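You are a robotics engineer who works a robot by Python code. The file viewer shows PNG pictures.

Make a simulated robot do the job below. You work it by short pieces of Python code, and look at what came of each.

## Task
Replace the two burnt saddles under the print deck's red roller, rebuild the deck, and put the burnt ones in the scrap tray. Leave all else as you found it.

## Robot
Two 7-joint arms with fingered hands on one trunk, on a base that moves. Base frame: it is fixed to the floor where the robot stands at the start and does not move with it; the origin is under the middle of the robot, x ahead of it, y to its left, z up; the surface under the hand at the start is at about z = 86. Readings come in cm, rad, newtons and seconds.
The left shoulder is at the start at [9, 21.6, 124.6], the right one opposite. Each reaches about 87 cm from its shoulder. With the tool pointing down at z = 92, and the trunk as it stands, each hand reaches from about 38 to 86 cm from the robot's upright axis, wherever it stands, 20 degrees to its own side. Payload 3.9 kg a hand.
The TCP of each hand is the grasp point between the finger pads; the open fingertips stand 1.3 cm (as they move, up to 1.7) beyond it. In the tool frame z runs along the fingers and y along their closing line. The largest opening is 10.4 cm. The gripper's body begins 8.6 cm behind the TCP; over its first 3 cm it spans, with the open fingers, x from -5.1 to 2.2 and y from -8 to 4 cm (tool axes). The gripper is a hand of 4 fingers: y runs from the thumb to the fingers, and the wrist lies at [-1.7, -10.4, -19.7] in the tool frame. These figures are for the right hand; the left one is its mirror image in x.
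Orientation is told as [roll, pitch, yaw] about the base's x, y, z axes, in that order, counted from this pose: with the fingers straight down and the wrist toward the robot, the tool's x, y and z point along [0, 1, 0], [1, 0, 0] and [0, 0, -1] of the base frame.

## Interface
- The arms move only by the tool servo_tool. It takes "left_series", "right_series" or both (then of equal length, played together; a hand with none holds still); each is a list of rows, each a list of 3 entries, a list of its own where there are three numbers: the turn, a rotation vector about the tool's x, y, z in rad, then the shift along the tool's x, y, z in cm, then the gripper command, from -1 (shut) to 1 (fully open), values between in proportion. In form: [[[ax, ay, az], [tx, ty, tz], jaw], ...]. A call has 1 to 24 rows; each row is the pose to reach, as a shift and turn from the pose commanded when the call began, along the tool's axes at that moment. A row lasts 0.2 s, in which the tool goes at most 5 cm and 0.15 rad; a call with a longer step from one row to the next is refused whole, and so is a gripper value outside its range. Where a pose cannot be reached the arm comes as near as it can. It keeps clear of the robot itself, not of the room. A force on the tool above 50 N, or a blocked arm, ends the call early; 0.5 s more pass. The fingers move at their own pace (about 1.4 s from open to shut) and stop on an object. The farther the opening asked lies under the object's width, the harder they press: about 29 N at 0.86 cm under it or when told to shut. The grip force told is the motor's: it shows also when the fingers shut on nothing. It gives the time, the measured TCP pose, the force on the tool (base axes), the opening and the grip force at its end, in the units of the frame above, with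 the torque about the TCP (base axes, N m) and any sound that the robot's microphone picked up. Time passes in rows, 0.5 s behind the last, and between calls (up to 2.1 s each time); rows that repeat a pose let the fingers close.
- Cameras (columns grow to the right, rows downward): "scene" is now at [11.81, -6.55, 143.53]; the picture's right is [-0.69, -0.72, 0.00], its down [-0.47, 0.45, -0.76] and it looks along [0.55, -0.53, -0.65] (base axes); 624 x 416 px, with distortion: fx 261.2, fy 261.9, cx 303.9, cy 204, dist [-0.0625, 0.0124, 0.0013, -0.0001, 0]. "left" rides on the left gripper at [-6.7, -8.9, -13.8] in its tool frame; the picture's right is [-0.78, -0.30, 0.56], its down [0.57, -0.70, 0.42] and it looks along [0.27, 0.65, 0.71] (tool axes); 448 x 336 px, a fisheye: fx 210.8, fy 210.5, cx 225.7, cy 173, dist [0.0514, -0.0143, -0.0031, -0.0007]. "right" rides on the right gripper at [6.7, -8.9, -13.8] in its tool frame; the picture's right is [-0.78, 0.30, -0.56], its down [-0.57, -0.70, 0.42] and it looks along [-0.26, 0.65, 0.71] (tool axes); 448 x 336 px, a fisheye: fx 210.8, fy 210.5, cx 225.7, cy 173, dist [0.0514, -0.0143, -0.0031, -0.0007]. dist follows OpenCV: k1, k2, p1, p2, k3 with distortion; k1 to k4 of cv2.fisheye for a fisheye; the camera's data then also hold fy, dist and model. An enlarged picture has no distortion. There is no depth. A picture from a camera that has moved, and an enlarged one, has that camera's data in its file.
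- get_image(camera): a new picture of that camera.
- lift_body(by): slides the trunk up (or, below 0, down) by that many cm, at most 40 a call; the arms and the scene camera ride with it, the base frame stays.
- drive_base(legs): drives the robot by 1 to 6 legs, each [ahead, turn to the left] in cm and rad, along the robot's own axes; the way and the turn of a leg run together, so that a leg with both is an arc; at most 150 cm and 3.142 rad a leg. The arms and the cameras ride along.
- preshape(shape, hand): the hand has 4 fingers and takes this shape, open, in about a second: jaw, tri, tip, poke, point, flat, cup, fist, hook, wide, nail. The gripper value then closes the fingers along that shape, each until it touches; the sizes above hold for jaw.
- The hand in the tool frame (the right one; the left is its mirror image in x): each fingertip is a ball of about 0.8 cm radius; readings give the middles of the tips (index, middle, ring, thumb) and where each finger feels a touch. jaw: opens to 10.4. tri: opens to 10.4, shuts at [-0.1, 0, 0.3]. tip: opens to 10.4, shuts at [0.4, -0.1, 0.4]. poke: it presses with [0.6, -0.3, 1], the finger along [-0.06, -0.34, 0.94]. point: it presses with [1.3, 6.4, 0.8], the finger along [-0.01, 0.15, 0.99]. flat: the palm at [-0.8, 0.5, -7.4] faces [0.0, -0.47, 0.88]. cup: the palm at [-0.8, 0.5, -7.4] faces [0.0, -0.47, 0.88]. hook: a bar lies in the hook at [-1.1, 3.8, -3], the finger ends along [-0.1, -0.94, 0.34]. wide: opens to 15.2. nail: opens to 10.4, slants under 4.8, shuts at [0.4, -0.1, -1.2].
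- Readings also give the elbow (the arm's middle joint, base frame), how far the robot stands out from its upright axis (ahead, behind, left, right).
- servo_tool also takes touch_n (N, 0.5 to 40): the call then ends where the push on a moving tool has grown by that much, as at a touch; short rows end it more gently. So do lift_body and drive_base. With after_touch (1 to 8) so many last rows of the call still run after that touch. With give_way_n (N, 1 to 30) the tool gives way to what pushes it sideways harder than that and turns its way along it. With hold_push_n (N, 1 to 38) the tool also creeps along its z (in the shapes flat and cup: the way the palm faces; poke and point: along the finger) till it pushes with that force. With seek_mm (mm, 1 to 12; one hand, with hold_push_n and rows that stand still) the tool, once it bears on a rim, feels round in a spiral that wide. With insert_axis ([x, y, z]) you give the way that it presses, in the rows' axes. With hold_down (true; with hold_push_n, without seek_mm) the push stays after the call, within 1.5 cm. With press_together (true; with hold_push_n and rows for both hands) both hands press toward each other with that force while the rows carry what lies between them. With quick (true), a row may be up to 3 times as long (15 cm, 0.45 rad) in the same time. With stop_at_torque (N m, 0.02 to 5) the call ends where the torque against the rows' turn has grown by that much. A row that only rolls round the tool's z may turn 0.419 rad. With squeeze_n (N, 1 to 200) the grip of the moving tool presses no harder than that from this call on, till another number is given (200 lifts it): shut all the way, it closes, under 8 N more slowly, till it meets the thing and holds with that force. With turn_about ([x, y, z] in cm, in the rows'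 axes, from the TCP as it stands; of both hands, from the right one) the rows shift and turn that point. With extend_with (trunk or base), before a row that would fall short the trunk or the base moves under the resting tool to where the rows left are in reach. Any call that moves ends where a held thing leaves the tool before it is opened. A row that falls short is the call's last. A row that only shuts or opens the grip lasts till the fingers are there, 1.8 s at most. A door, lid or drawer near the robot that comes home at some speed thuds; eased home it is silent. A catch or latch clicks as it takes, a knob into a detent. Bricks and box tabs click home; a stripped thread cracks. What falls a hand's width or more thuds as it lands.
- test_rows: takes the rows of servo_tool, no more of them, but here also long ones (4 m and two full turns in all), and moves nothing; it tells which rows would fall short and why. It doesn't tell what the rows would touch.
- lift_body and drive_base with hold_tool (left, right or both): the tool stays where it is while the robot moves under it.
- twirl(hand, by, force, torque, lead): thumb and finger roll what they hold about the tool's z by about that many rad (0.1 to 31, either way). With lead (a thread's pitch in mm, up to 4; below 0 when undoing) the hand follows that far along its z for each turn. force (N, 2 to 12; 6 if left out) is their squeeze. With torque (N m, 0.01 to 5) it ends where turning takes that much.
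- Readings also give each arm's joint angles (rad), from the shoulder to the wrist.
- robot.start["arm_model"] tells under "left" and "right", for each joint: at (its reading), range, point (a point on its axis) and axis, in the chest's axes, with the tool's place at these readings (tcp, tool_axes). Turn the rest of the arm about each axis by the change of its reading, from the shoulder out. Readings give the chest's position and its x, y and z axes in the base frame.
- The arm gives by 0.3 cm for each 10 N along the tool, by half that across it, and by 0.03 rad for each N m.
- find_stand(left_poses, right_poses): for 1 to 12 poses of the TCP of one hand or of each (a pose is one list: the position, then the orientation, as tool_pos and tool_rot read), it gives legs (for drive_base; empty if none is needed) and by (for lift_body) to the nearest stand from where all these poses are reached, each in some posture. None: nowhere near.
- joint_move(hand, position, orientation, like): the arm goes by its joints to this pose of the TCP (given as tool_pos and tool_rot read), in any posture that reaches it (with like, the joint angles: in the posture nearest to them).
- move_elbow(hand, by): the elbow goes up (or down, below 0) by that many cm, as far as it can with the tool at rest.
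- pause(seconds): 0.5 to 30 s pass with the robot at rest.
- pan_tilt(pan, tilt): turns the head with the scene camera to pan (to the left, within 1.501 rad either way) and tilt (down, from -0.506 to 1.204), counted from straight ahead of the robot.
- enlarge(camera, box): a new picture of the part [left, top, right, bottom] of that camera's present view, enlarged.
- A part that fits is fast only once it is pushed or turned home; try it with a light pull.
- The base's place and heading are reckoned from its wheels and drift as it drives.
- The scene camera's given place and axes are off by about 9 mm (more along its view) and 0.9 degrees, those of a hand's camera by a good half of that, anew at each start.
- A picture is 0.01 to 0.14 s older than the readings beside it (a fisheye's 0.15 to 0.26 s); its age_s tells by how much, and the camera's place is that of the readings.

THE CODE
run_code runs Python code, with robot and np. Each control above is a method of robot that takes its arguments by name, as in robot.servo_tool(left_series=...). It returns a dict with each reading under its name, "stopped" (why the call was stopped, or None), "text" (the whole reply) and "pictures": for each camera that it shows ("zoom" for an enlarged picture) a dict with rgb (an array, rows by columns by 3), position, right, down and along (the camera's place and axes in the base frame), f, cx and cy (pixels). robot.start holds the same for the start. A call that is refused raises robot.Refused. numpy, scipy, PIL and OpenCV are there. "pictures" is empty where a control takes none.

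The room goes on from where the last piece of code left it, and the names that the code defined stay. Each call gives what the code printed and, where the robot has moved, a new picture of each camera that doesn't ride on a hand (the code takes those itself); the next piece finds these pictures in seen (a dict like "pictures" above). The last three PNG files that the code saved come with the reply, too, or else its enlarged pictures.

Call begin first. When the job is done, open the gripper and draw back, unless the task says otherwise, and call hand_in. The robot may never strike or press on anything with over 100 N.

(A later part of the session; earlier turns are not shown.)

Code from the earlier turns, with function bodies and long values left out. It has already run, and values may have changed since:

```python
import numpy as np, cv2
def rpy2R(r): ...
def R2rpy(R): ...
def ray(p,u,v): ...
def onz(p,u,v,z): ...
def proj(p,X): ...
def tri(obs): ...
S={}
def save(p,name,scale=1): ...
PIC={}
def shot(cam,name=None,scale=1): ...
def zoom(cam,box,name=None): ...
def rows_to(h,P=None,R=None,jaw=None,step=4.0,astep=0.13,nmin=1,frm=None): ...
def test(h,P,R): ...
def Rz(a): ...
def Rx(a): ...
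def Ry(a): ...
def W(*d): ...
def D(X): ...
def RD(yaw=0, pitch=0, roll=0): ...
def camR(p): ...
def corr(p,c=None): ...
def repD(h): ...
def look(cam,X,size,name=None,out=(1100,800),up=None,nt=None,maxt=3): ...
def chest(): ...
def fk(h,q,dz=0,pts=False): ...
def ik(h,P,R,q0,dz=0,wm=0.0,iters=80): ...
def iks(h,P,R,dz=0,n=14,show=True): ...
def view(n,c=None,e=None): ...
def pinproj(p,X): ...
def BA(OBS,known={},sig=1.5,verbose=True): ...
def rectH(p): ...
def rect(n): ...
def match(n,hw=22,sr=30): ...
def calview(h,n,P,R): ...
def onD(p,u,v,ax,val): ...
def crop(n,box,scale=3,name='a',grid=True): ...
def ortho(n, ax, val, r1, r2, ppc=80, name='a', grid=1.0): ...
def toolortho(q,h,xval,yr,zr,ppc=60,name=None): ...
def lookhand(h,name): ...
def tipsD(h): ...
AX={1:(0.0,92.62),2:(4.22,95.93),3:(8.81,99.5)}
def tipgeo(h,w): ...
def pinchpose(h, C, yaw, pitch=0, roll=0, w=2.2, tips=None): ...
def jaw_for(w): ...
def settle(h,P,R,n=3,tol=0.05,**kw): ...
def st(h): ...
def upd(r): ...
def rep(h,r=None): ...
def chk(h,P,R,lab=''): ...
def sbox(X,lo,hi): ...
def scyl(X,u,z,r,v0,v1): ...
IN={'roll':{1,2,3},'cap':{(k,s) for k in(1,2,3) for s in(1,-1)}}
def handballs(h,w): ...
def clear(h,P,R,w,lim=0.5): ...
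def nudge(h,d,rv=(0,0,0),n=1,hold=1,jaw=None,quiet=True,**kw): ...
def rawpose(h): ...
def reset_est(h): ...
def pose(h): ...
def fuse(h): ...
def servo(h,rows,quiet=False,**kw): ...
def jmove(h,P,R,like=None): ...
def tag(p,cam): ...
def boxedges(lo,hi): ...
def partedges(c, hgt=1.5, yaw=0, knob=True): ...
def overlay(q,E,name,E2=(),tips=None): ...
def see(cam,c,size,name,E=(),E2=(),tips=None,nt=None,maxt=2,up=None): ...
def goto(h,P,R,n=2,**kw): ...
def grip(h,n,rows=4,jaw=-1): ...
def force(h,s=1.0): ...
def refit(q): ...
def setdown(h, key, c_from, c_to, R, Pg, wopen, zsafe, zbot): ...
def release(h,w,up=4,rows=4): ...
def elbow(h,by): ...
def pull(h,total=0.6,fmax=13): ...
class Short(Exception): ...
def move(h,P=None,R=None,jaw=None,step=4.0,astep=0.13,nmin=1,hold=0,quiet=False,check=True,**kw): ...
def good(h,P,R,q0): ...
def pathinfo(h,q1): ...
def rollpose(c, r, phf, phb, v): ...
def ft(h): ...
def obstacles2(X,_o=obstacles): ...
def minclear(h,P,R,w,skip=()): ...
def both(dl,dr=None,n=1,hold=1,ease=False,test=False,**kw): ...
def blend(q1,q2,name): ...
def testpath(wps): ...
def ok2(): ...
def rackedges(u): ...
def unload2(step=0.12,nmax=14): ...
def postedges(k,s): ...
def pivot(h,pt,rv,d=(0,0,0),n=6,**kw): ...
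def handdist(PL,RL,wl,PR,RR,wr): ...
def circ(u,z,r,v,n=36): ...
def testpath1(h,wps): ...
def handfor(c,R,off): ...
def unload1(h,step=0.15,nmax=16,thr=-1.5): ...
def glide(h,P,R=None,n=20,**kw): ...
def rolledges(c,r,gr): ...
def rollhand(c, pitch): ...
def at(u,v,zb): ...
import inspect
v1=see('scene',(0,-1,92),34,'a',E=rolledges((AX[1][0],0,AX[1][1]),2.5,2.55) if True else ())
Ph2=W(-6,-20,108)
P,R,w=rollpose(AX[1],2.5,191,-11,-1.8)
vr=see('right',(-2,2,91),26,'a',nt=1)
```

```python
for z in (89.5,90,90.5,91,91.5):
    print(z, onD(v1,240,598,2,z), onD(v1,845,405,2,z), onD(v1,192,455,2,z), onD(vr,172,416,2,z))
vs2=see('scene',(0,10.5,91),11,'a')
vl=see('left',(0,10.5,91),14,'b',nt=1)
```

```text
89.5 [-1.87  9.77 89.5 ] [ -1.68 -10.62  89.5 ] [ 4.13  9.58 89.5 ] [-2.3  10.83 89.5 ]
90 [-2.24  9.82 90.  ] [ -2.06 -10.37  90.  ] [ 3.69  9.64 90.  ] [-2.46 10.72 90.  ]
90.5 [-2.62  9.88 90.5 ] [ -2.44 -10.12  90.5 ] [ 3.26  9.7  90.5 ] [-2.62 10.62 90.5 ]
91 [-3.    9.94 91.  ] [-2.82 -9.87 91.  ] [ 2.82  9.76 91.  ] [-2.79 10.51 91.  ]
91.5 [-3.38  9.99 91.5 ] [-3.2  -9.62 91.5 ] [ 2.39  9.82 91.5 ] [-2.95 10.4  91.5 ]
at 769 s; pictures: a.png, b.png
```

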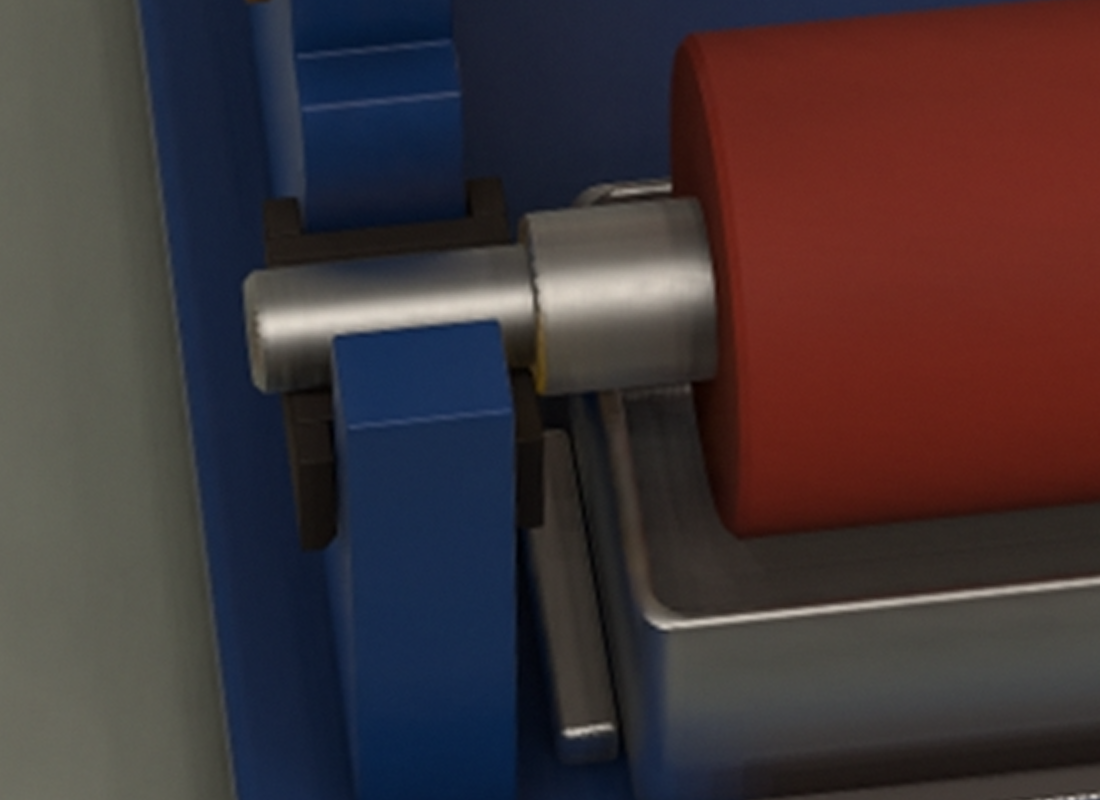

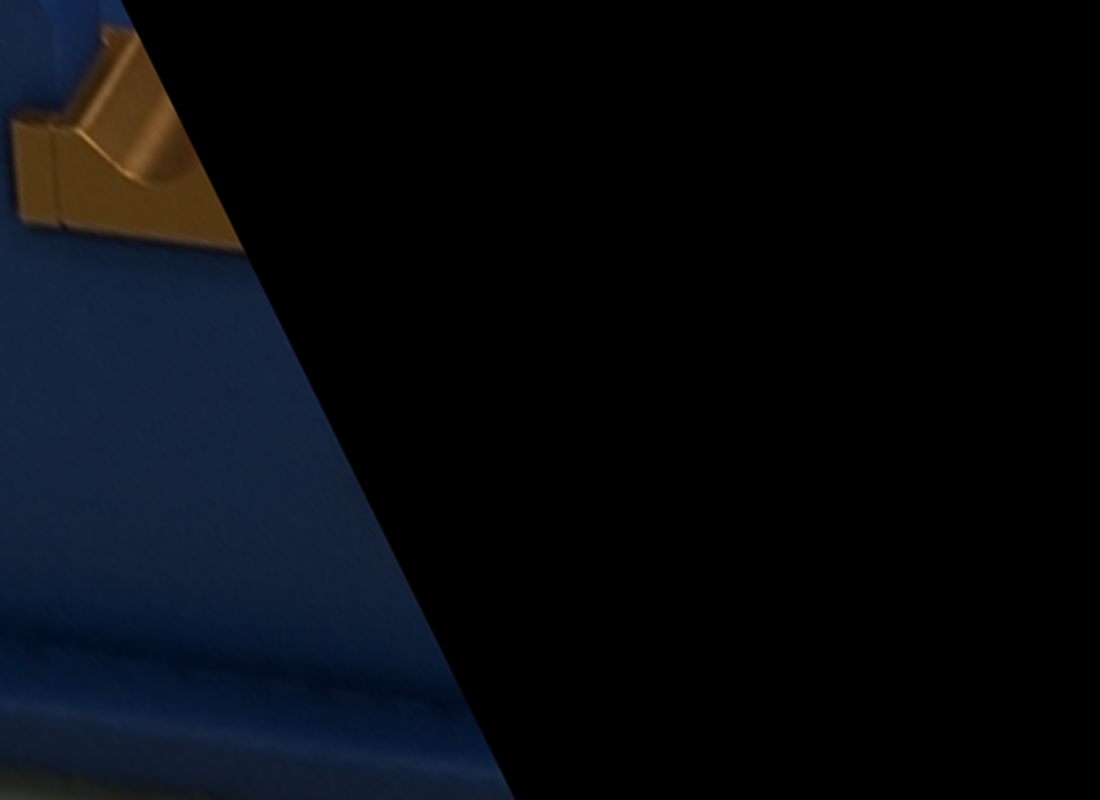

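```python
PANZ=90.95
nudge('right',(0,0,3),n=2)
elbow('right',-14); print(S['right_joint angles'],D(S['right_elbow']))
```

```text
right D [ -1.85  -1.92 103.91] joints [-1.098, 2.299, 1.012, 2.258, 1.07, -0.878, 1.443] elbow [-35.54 -27.06 134.64]
[-1.098, 2.299, 1.012, 2.258, 1.07, -0.878, 1.443] [-35.54 -27.06 134.64]
at 771 s; pictures: scene
```

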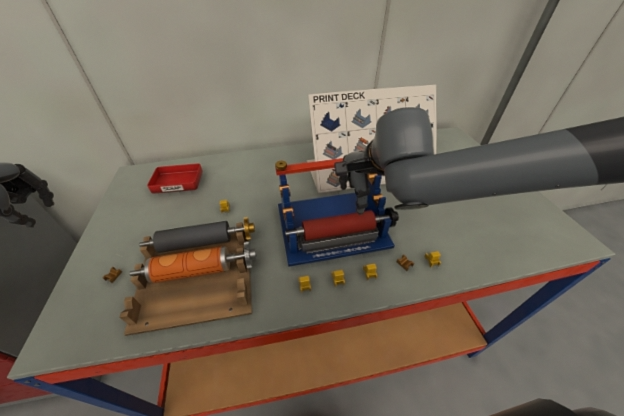

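```python
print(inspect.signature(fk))
q0=np.array(S['right_joint angles'])
Pt=W(-6,-8,108); Rt=RD(0,0,0)
sol=iks('right',Pt,Rt)
r=ik('right',Pt,Rt,np.array([0.39,0.98,-0.67,2.16,0.47,-1.33,1.03])); print(r)
```

```text
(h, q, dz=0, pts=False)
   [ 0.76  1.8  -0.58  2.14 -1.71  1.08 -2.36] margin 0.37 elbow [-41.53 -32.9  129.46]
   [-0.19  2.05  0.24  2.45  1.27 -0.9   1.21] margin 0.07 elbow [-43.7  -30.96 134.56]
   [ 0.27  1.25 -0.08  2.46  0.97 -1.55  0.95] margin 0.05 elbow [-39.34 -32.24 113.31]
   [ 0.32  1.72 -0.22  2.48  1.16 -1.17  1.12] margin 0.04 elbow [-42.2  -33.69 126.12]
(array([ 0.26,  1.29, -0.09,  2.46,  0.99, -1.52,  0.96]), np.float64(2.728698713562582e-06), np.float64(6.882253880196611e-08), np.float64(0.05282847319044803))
at 771 s; pictures: none, as the robot has not moved
```

```python
def jpath(h,q0,q1,n=8):
    for t in np.linspace(0,1,n+1):
        q=np.array(q0)*(1-t)+np.array(q1)*t
        o=fk(h,q); print('  ',np.round(D(o[0]),1), np.round(o[1][:,2],2))
for X in ((-1,-1.8,104),(-2,-22,104),(0,15,106)):
    qa=ik('right',W(*X),Rt,q0); qb=ik('right',W(*X),Rt,np.array([0.39,0.98,-0.67,2.16,0.47,-1.33,1.03]))
    print(X,np.round(qa[0],2),qa[1:],np.round(qb[0],2),qb[1:])
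    jpath('right',qa[0],qb[0],4)
```

```text
(-1, -1.8, 104) [-1.1   2.32  1.02  2.22  1.09 -0.86  1.43] (np.float64(4.409477959805105e-07), np.float64(2.4035261522961987e-08), np.float64(0.05189431433236824)) [ 0.54  1.05 -0.48  2.29  0.74 -1.57  1.02] (np.float64(8.378698544439343e-07), np.float64(2.3036087817987337e-08), np.float64(0.21849116910484723))
   [ -1.   -1.8 104. ] [ 0. -0. -1.]
   [ -0.4 -18.  109.8] [ 0.07 -0.17 -0.98]
   [ -2.5 -23.9 108.5] [ 0.06 -0.13 -0.99]
   [ -1.7 -17.4 104.4] [ 0.03 -0.01 -1.  ]
   [ -1.   -1.8 104. ] [-0.  0. -1.]
(-2, -22, 104) [-1.09  1.88  0.93  2.1   1.3  -0.75  0.77] (np.float64(1.7635541495253518e-06), np.float64(8.30707454195569e-08), np.float64(0.057087219923991794)) [-0.12  1.49  0.15  2.16  1.16 -1.1   0.64] (np.float64(4.735019089153187e-06), np.float64(9.595253682236588e-08), np.float64(0.35720018934043996))
   [ -2. -22. 104.] [ 0. -0. -1.]
   [ -2.8 -25.  105.1] [ 0.   -0.04 -1.  ]
   [ -3.2 -26.1 105.2] [ 0.01 -0.04 -1.  ]
   [ -3.  -25.1 104.6] [ 0.01 -0.02 -1.  ]
   [ -2. -22. 104.] [ 0.  0. -1.]
(0, 15, 106) [-1.13  2.55  1.29  2.06  1.2  -1.06  1.66] (np.float64(10.422895370837029), np.float64(0.21766636623686353), np.float64(0.020000000000000018)) [ 0.92  0.59 -0.79  2.07  0.56 -1.82  1.2 ] (np.float64(4.206124837470376e-07), np.float64(1.1946043866876127e-08), np.float64(0.1833275521212303))
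   [  3.    6.6 111.3] [ 0.11  0.06 -0.99]
   [  3.2 -23.1 121.3] [ 0.22 -0.23 -0.95]
   [ -1.2 -33.  112.9] [ 0.17 -0.08 -0.98]
   [  3.  -15.4 102.9] [ 0.06  0.15 -0.99]
   [ -0.  15. 106.] [-0.  0. -1.]
at 771 s; pictures: none, as the robot has not moved
```

```python
try:
    jmove('right',W(-2,-6,106),Rt,like=[0.54,1.05,-0.48,2.29,0.74,-1.57,1.02])
except Exception as e: print('ERR',e)
P,R,w=rollpose(AX[1],2.5,190,-10,-1.8); print(D(P),w)
move('right',P+np.array([0,0,5.]),R,jaw=jaw_for(6.2))
print(S['right_joint angles'],D(S['right_elbow'])); st('right')
```

```text
right t 774.5 D [ -2.02  -6.04 106.08] F [ 0.27 -0.24  0.2 ] w 6.5 gf 0.0 touch None stop None
right D [ -2.02  -6.04 106.08] joints [0.442, 1.19, -0.323, 2.339, 0.867, -1.517, 0.969] elbow [-35.53 -30.98 112.89]
[-0.   -1.8  92.29] 4.901258873642348
right t 775.6 D [-0.15 -1.83 97.17] F [-0.39 -0.1   0.2 ] w 6.2 gf 0.1 touch None stop None
[0.463, 1.037, -0.611, 2.225, 0.588, -1.417, 1.03] [-34.08 -28.24 108.63]
right t 775.6 index [ 3.63 -0.82 96.77] thumb [-4.01 -1.85 96.92] w 6.2 gf 0.1 F [-0.39 -0.1   0.2 ] touch None stop None
at 776 s; pictures: scene
```

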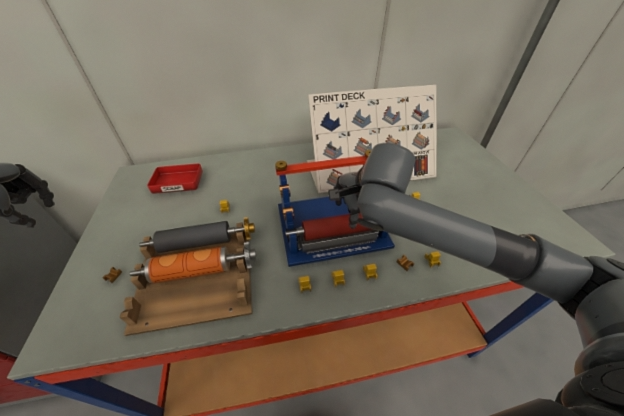

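```python
goto('right',P+np.array([0,0,3.]),R); st('right')
glide('right',P+np.array([0,0,0.0]),R,n=10,touch_n=3); st('right'); print(S['stopped'], tipsD('right'))
vr=see('right',(0,0,92),16,'a',tips='right',nt=1)
```

```text
right t 776.1 index [ 3.8  -0.79 94.91] thumb [-3.84 -1.81 95.06] w 6.2 gf 0.1 F [0.7  0.08 0.  ] touch None stop None
[ 0.02 -1.74 92.31] [0.46 0.22 0.2 ] [ 0.01  0.   -0.02] 6.2 0.0 
right t 778.5 index [ 3.8  -0.74 91.91] thumb [-3.84 -1.75 92.06] w 6.2 gf 0.0 F [0.46 0.22 0.2 ] touch None stop None
None [[ 3.8  -0.74 91.91]
 [ 3.83 -2.86 91.93]
 [ 3.95 -5.01 92.29]
 [-3.84 -1.75 92.06]]
at 779 s; pictures: scene, a.png
```

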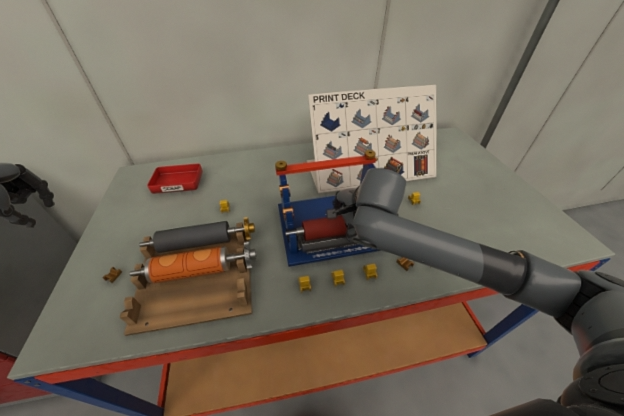

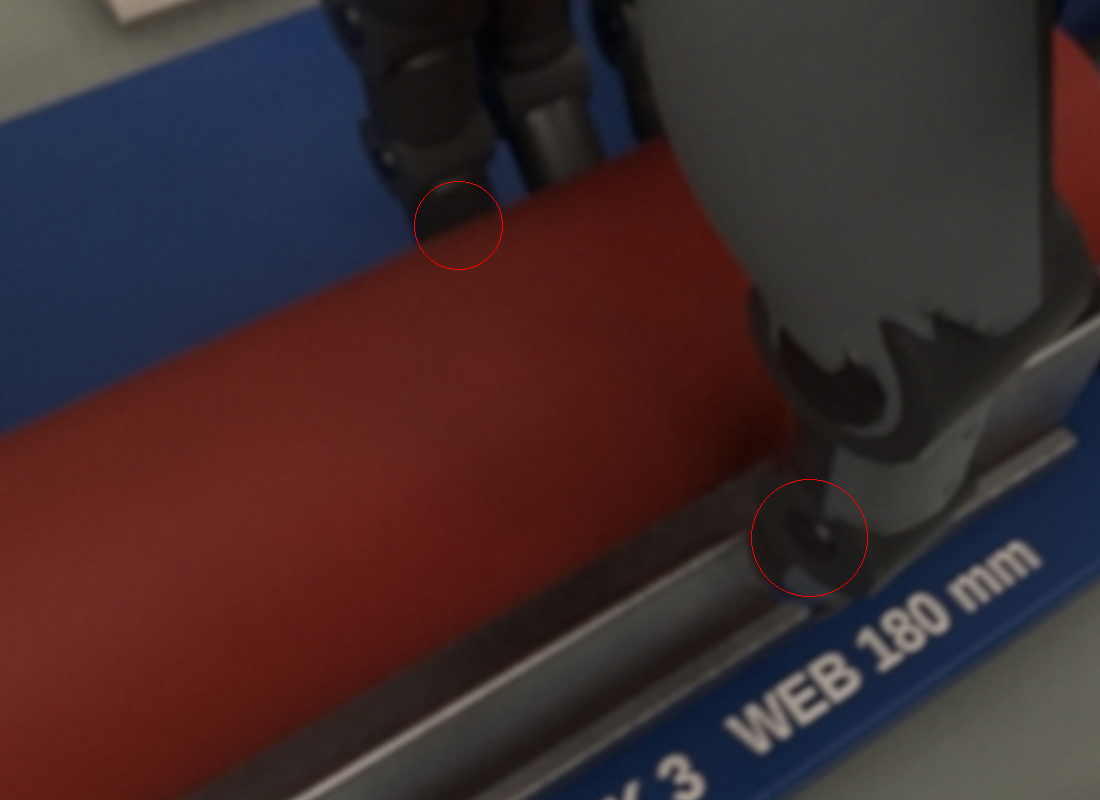

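```python
GR={}
GR['P0'],GR['R0']=pose('right')
grip('right',29,rows=6); st('right'); print(tipsD('right'), S['right_wrist_torque'])
GR['P1'],GR['R1']=pose('right'); print(D(GR['P1']))
nudge('right',(0,0,1.2),n=6,hold=2); st('right'); print(D(pose('right')[0]), ft('right'))
v=see('scene',(0,10.5,92.5),11,'a',E=rolledges((AX[1][0],0,AX[1][1]),2.5,2.55))
```

```text
right t 780.7 index [ 2.93 -0.82 91.9 ] thumb [-3.05 -1.69 91.95] w 3.8 gf 29.2 F [-0.35  0.53  0.5 ] touch [[0.94, 2.3, 0.14], [-1.09, 2.27, 0.19], [-3.2, 2.41, -0.03], [0.03, -2.5, 0.19]] stop None
right t 780.7 index [ 2.93 -0.82 91.9 ] thumb [-3.05 -1.69 91.95] w 3.8 gf 29.2 F [-0.35  0.53  0.5 ] touch [[0.94, 2.3, 0.14], [-1.09, 2.27, 0.19], [-3.2, 2.41, -0.03], [0.03, -2.5, 0.19]] stop None
[[ 2.93 -0.82 91.9 ]
 [ 2.83 -2.8  91.94]
 [ 3.02 -4.86 92.13]
 [-3.05 -1.69 91.95]] [-0.04, 0.0, 0.03]
[ 0.03 -1.72 92.28]
right t 783.3 index [ 2.92 -0.81 93.11] thumb [-3.06 -1.68 93.16] w 3.72 gf 29.2 F [-0.07 -0.12 -9.3 ] touch [[1.0, 2.28, 0.14], [-1.14, 2.3, 0.2], [-3.21, 2.28, 0.04], [-0.02, -2.52, 0.17]] stop None
[ 0.02 -1.72 93.5 ] (array([-0.07, -0.12, -9.3 ]), array([-0.11,  0.01,  0.01]))
at 783 s; pictures: scene, a.png
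```

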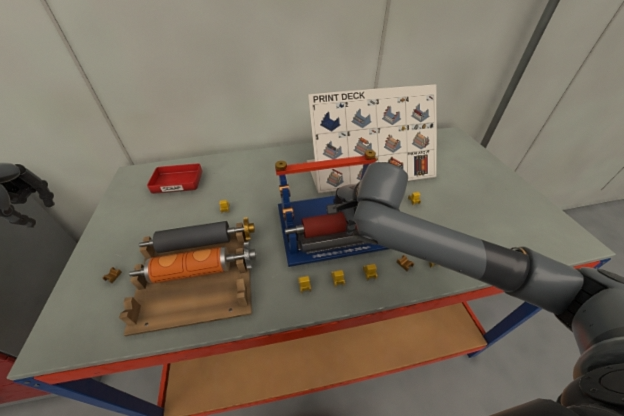

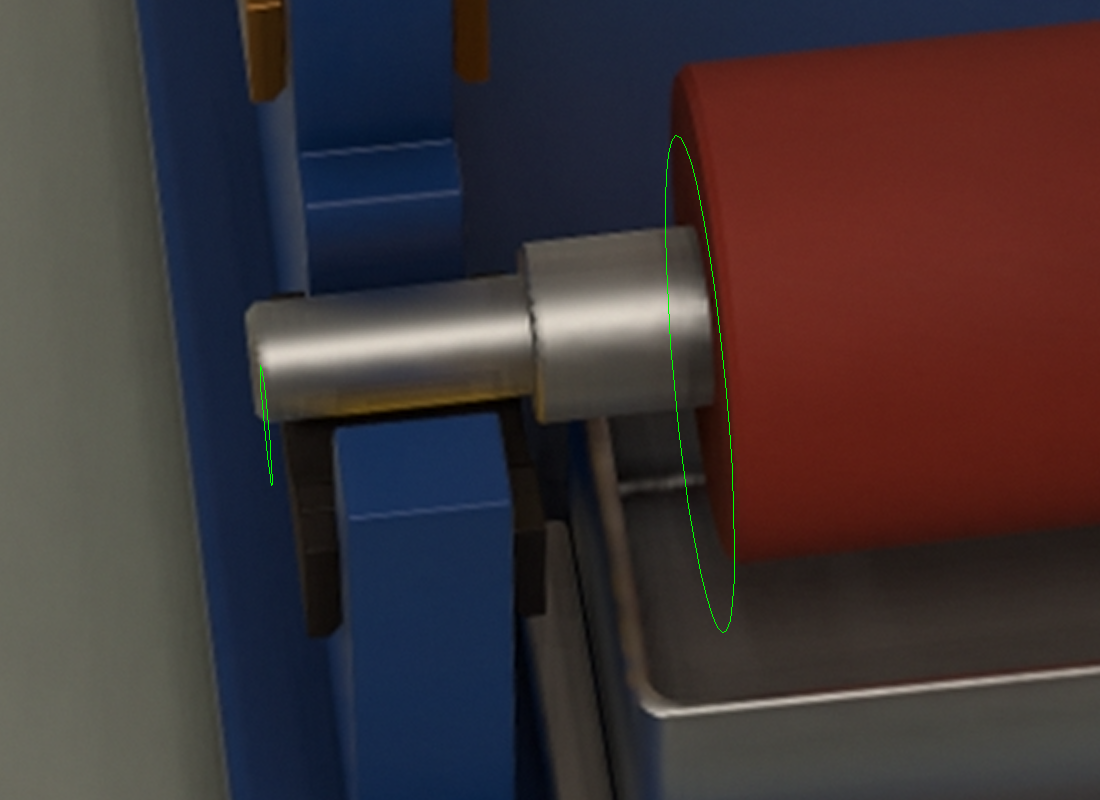

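```python
va=v
robot.pause(seconds=2)
vb=see('scene',(0,10.5,92.5),11,'b',E=rolledges((AX[1][0],0,AX[1][1]+0.9),2.5,2.55))
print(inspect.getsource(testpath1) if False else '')
try:
    print(testpath1('right',[(W(0,-1.72,98.5),R),(W(-5,5,99),R),(W(-11.4,35.3,99),R),(W(-11.4,35.3,90.2),R)]))
except Exception as e: print('ERR',repr(e))
```

```text
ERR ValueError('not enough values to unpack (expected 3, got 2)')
at 785 s; pictures: scene, b.png
```

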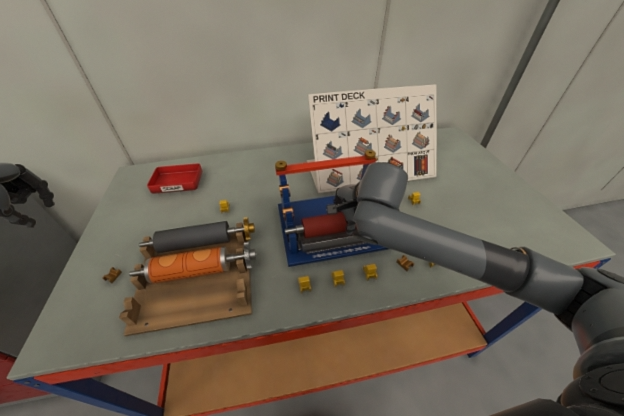

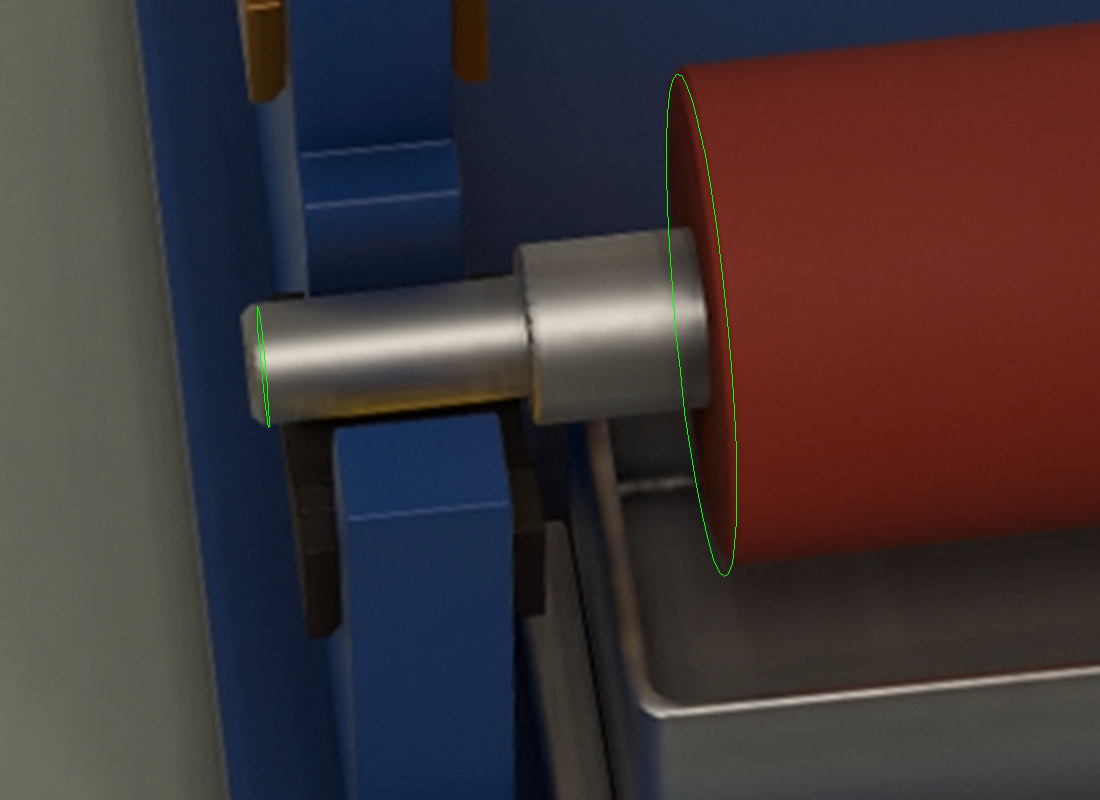

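```python
R=GR['R1']
glide('right',W(0,-1.72,95.6),R,n=8,touch_n=5); print(S['stopped'])
if not S['stopped']:
    glide('right',W(-6,-1.72,98.5),R,n=8,touch_n=6); print(S['stopped'],S['right_joint angles'])
if not S['stopped']:
    glide('right',W(-11.4,35.3,98.0),R,n=22); print(S['stopped'],S['right_joint angles'])
st('right')
```

```text
[ 0.02 -1.72 95.6 ] [ 0.38  0.51 -9.2 ] [-0.13  0.02  0.02] 3.72 28.8 
None
[-6.   -1.73 98.5 ] [-0.32  0.43 -9.9 ] [-0.13  0.01 -0.01] 3.63 28.8 
None [0.325, 1.115, -0.529, 2.443, 0.578, -1.485, 1.107]
[-11.39  35.24  97.97] [-0.53 -0.35 -9.9 ] [-0.16  0.01  0.04] 3.61 28.9 
None [1.203, 0.176, -1.299, 1.848, 0.559, -1.829, 1.751]
right t 796.1 index [-8.49 36.14 97.58] thumb [-14.47  35.24  97.61] w 3.61 gf 28.9 F [-0.53 -0.35 -9.9 ] touch [[0.9, 2.31, 0.27], [-0.99, 2.34, 0.17], [-3.16, 2.25, 0.0], [-0.02, -2.67, 0.15]] stop None
at 796 s; pictures: scene
```

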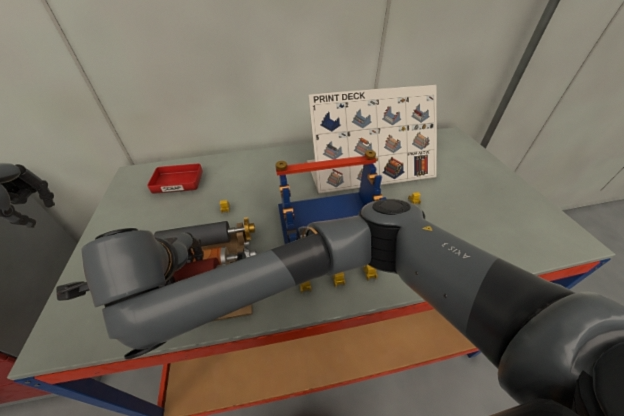

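```python
glide('right',W(-11.4,35.3,94.0),R,n=8,touch_n=4); print(S['stopped'])
E=rolledges((-11.4,37.03,94.1),2.5,2.55)
vr=see('right',(-11.4,48,92),13,'a',E=E,E2=rackedges(-11.4),nt=1)
vl=see('left',(-11.4,48,92),13,'b',E=E,E2=rackedges(-11.4),nt=1)
```

```text
[-11.4   35.36  94.08] [ 0.65  0.69 -8.9 ] [-0.12  0.01  0.02] 3.65 28.9 
None
at 799 s; pictures: scene, a.png, b.png
```

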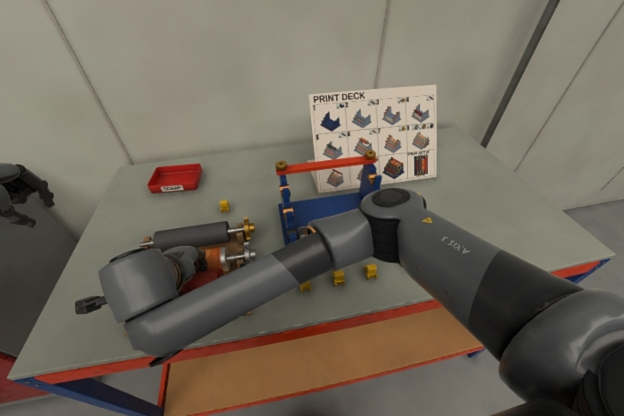

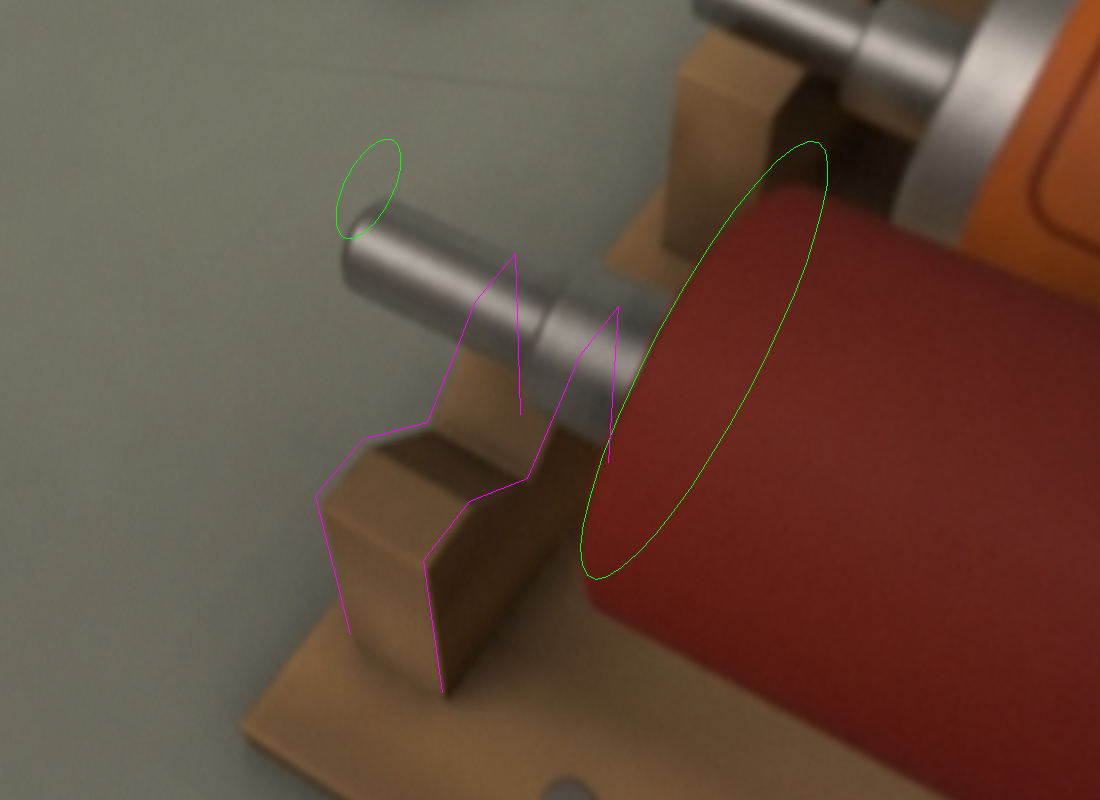

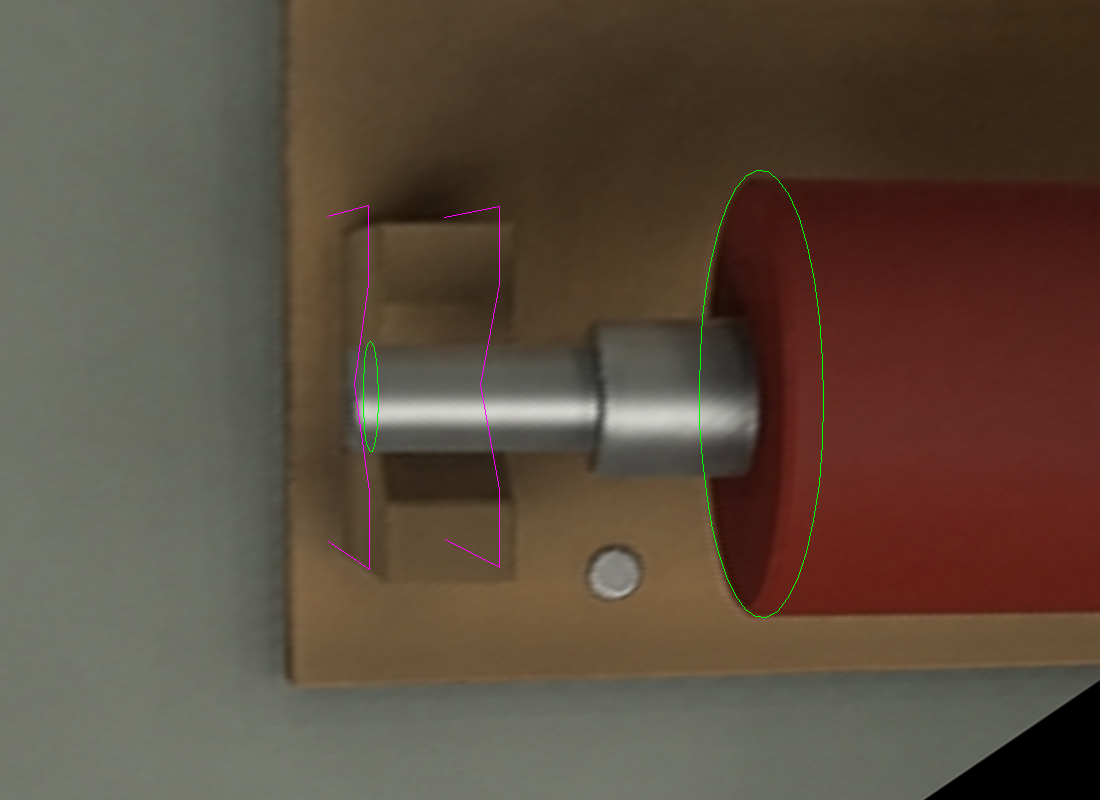

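```python
from scipy.spatial.transform import Rotation as Rot
eu=W(1,0,0)-W(0,0,0); ev=W(0,1,0)-W(0,0,0); ez=np.array([0,0,1.])
R2=Rot.from_rotvec(0.035*eu).as_matrix()@R
glide('right',W(-11.45,35.28,91.2),R2,n=10,touch_n=3); print(S['stopped'])
vl=see('left',(-11.4,48,91),13,'b',E=rolledges((-11.4,37.03,91.3),2.5,2.55),E2=rackedges(-11.4),nt=1)
unload1('right'); st('right')
vr=see('right',(-11.4,48,90.5),13,'a',E=rolledges((-11.4,37.03,90.4),2.5,2.55),E2=rackedges(-11.4),nt=1)
```

```text
[-11.46  35.29  91.22] [-0.4  -0.83 -8.6 ] [-0.06  0.02  0.11] 3.62 28.8 
None
   [-11.43  35.21  91.02] [-1.21 -0.52 -8.9 ] [-0.05  0.02  0.06] 3.64 29.0
   [-11.48  35.16  90.93] [-0.62  1.18 -8.9 ] [-0.03  0.01  0.12] 3.6 29.2
   [-11.5   35.34  90.78] [ 0.47  0.95 -8.5 ] [0.03 0.02 0.09] 3.6 29.2
   [-11.34  35.33  90.72] [-1.53 -0.09 -8.6 ] [ 0.03 -0.01  0.13] 3.6 29.2
   [-11.36  35.22  90.52] [-0.94 -0.35 -7.6 ] [ 0.1  -0.04  0.1 ] 3.61 28.7
   [-11.45  35.11  90.48] [-0.8   0.31 -9.3 ] [ 0.08 -0.02  0.07] 3.61 29.4
   [-11.41  35.28  90.3 ] [-0.96 -0.67 -7.5 ] [ 0.04 -0.01  0.13] 3.61 28.6
   [-11.44  35.27  90.26] [ 1.61  1.35 -2.9 ] [-0.01  0.03  0.12] 3.59 29.0
   [-11.48  35.24  90.39] [-0.38  1.04  1.  ] [0.03 0.02 0.11] 3.59 29.5
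right t 813.2 index [-8.76 36.2  89.59] thumb [-14.44  35.26  89.75] w 3.59 gf 29.5 F [-0.38  1.04  1.  ] touch [[0.92, 2.33, 0.25], [-1.12, 2.23, 0.19], [-3.18, 2.3, 0.09], [0.04, -2.48, 0.18]] stop None
at 813 s; pictures: scene, b.png, a.png
```

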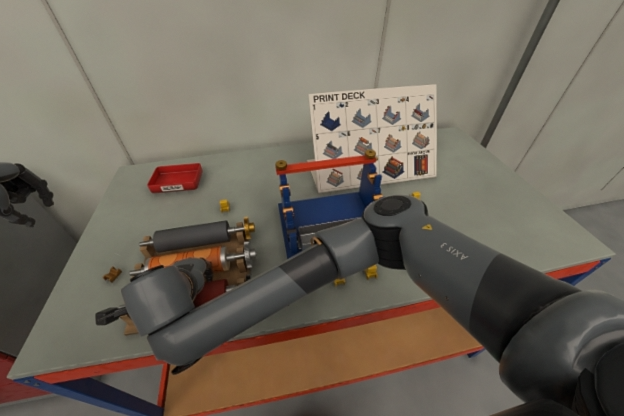

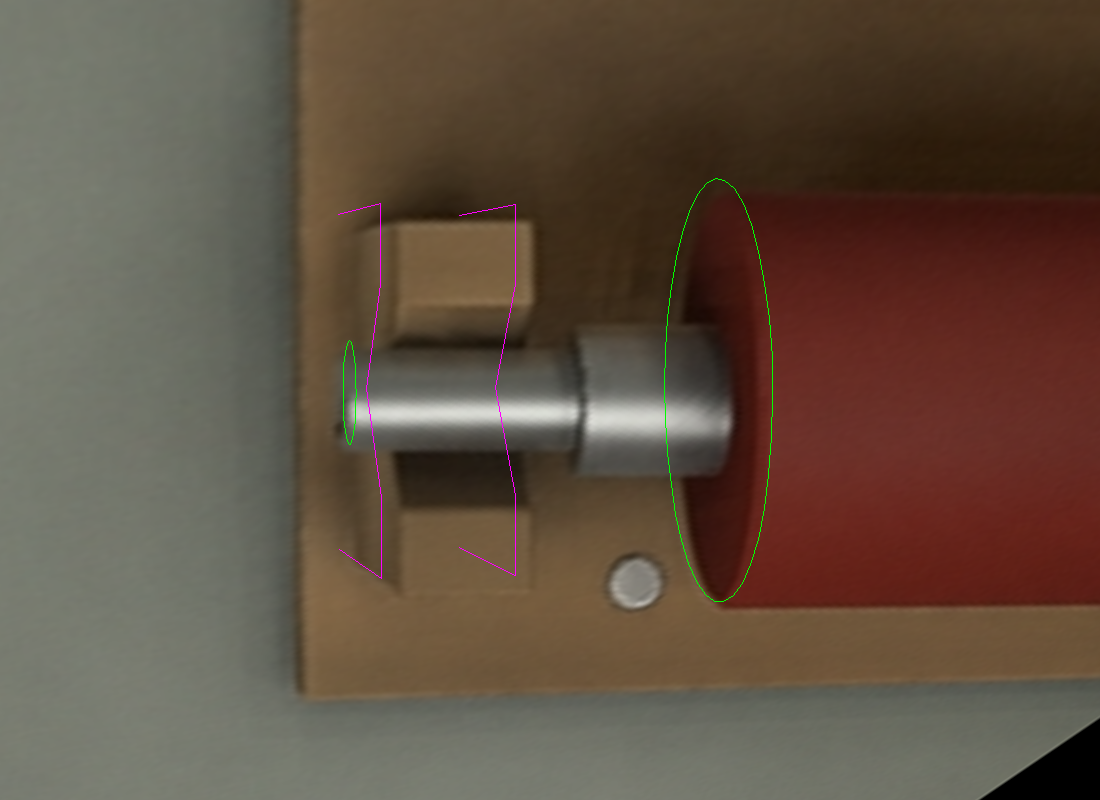

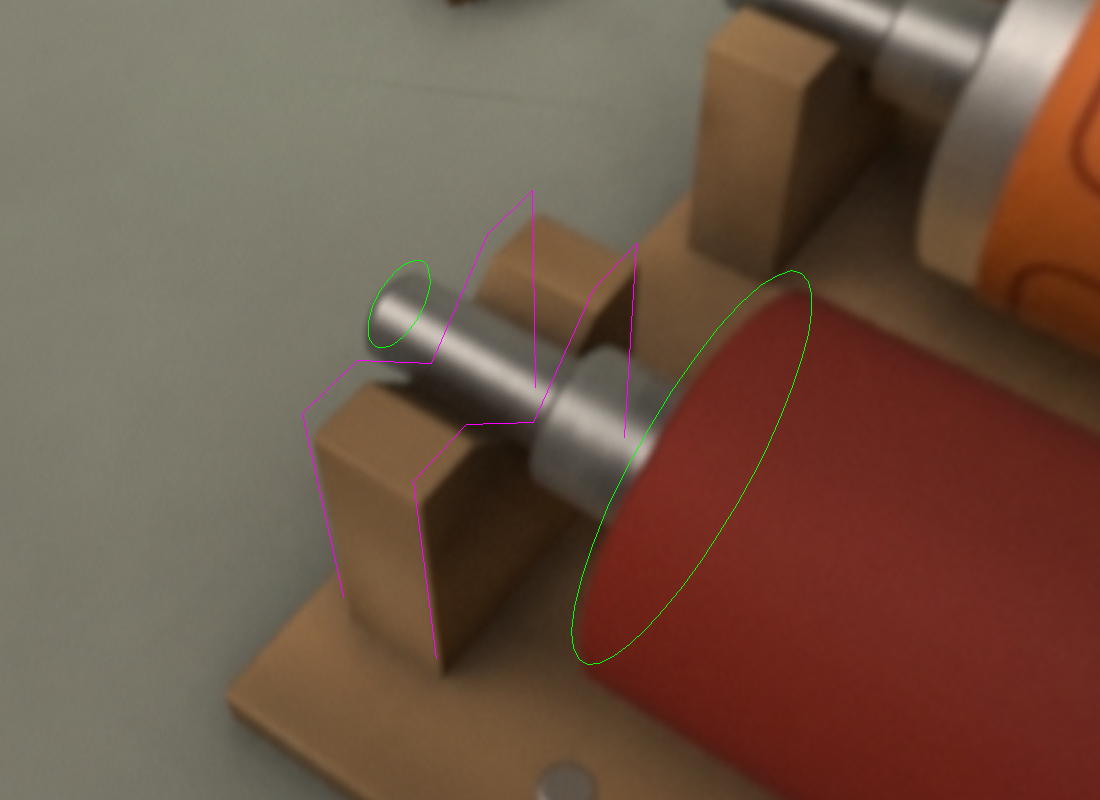

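```python
GR['Pr'],GR['Rr']=pose('right')
servo('right',[[[0,0,0],[0,0,0],jaw_for(6.0)]]*5,quiet=True); robot.pause(seconds=0.5); st('right')
reset_est('right'); nudge('right',(0,0,8),n=8,touch_n=5); st('right')
IN['roll'].discard(1)
vl=see('left',(-11.4,40,91),30,'b',nt=1)
move('right',W(-8,10,101),RD(0,-0.1,0)); print(S['right_joint angles'])
move('right',W(-6,-24,101),RD(0,-0.1,0)); print(S['right_joint angles'])
```

```text
right t 816.4 index [-7.6  36.21 89.75] thumb [-15.42  35.32  89.69] w 6.09 gf 0.0 F [-5.32 -0.99 -0.2 ] touch [None, [-1.09, 5.79, -0.89], None, None] stop None
  (est reset right [ 0.34  0.25 -0.49] [0. 0. 0.] )
right t 821.1 index [-7.49 36.31 97.5 ] thumb [-15.31  35.44  97.44] w 6.1 gf 0.1 F [ 0.69 -0.65 -1.2 ] touch None stop None
right t 823.1 D [ -8.05   9.94 101.01] F [0.45 0.64 0.1 ] w 6.1 gf 0.1 touch None stop None
[1.035, 1.136, -1.225, 2.512, 0.557, -1.548, 1.641]
right t 825.5 D [ -6.01 -23.97 100.95] F [0.34 0.3  0.8 ] w 6.1 gf 0.0 touch None stop None
[-0.127, 0.766, 0.353, 2.276, 0.775, -1.443, 0.26]
at 826 s; pictures: scene, b.png
```

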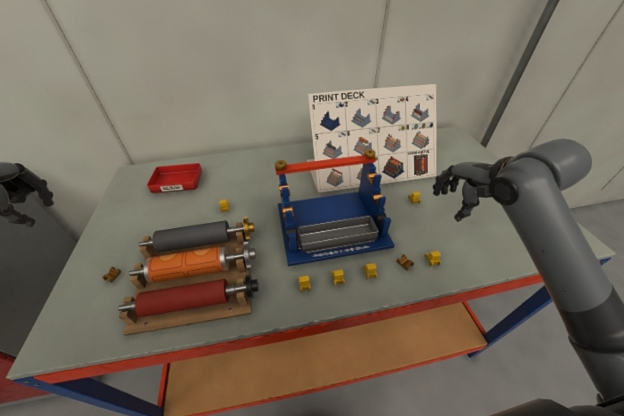

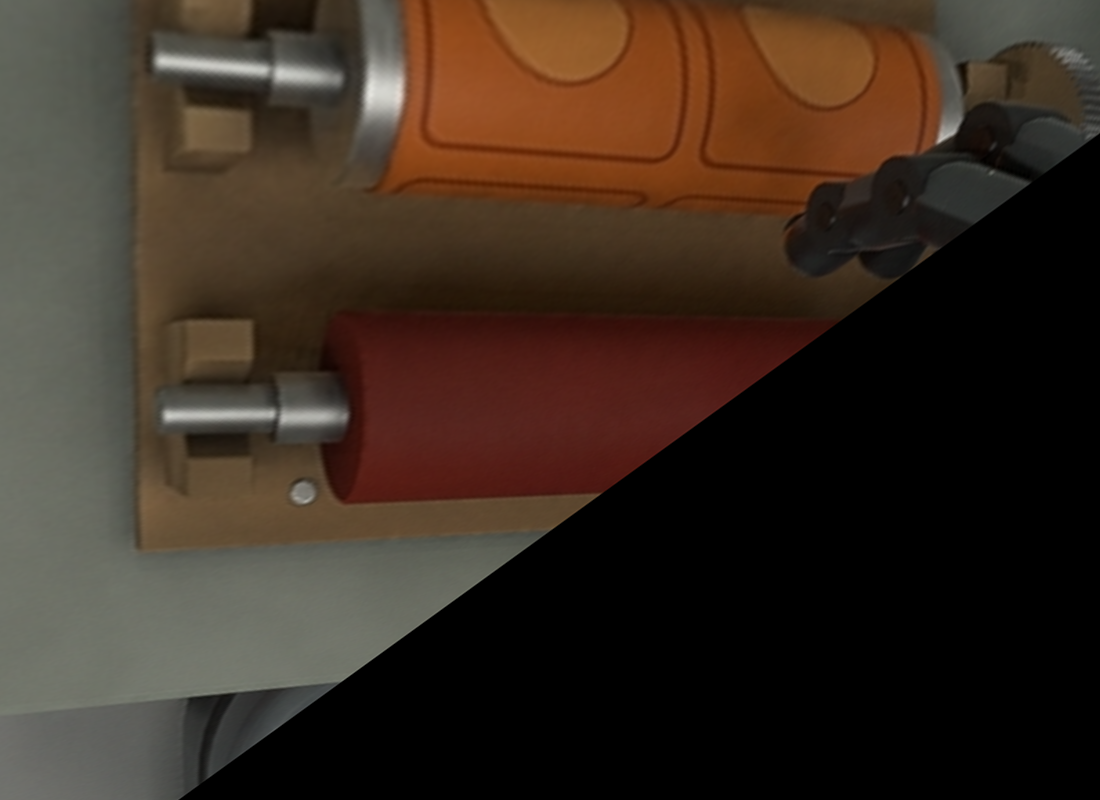

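```python
def sadE(c,yaw=0): return partedges(c,1.4,yaw,False)
va=see('scene',(0,12,92),8,'a',E=sadE((-0.02,11.98,91.25)),E2=postedges(1,1))
vb=see('scene',(0,-12,92),8,'b',E=sadE((-0.02,-11.98,91.25)),E2=postedges(1,-1))
vc=see('left',(1.5,56,87),9,'c',nt=1)
```

```text
at 826 s; pictures: a.png, b.png, c.png
```

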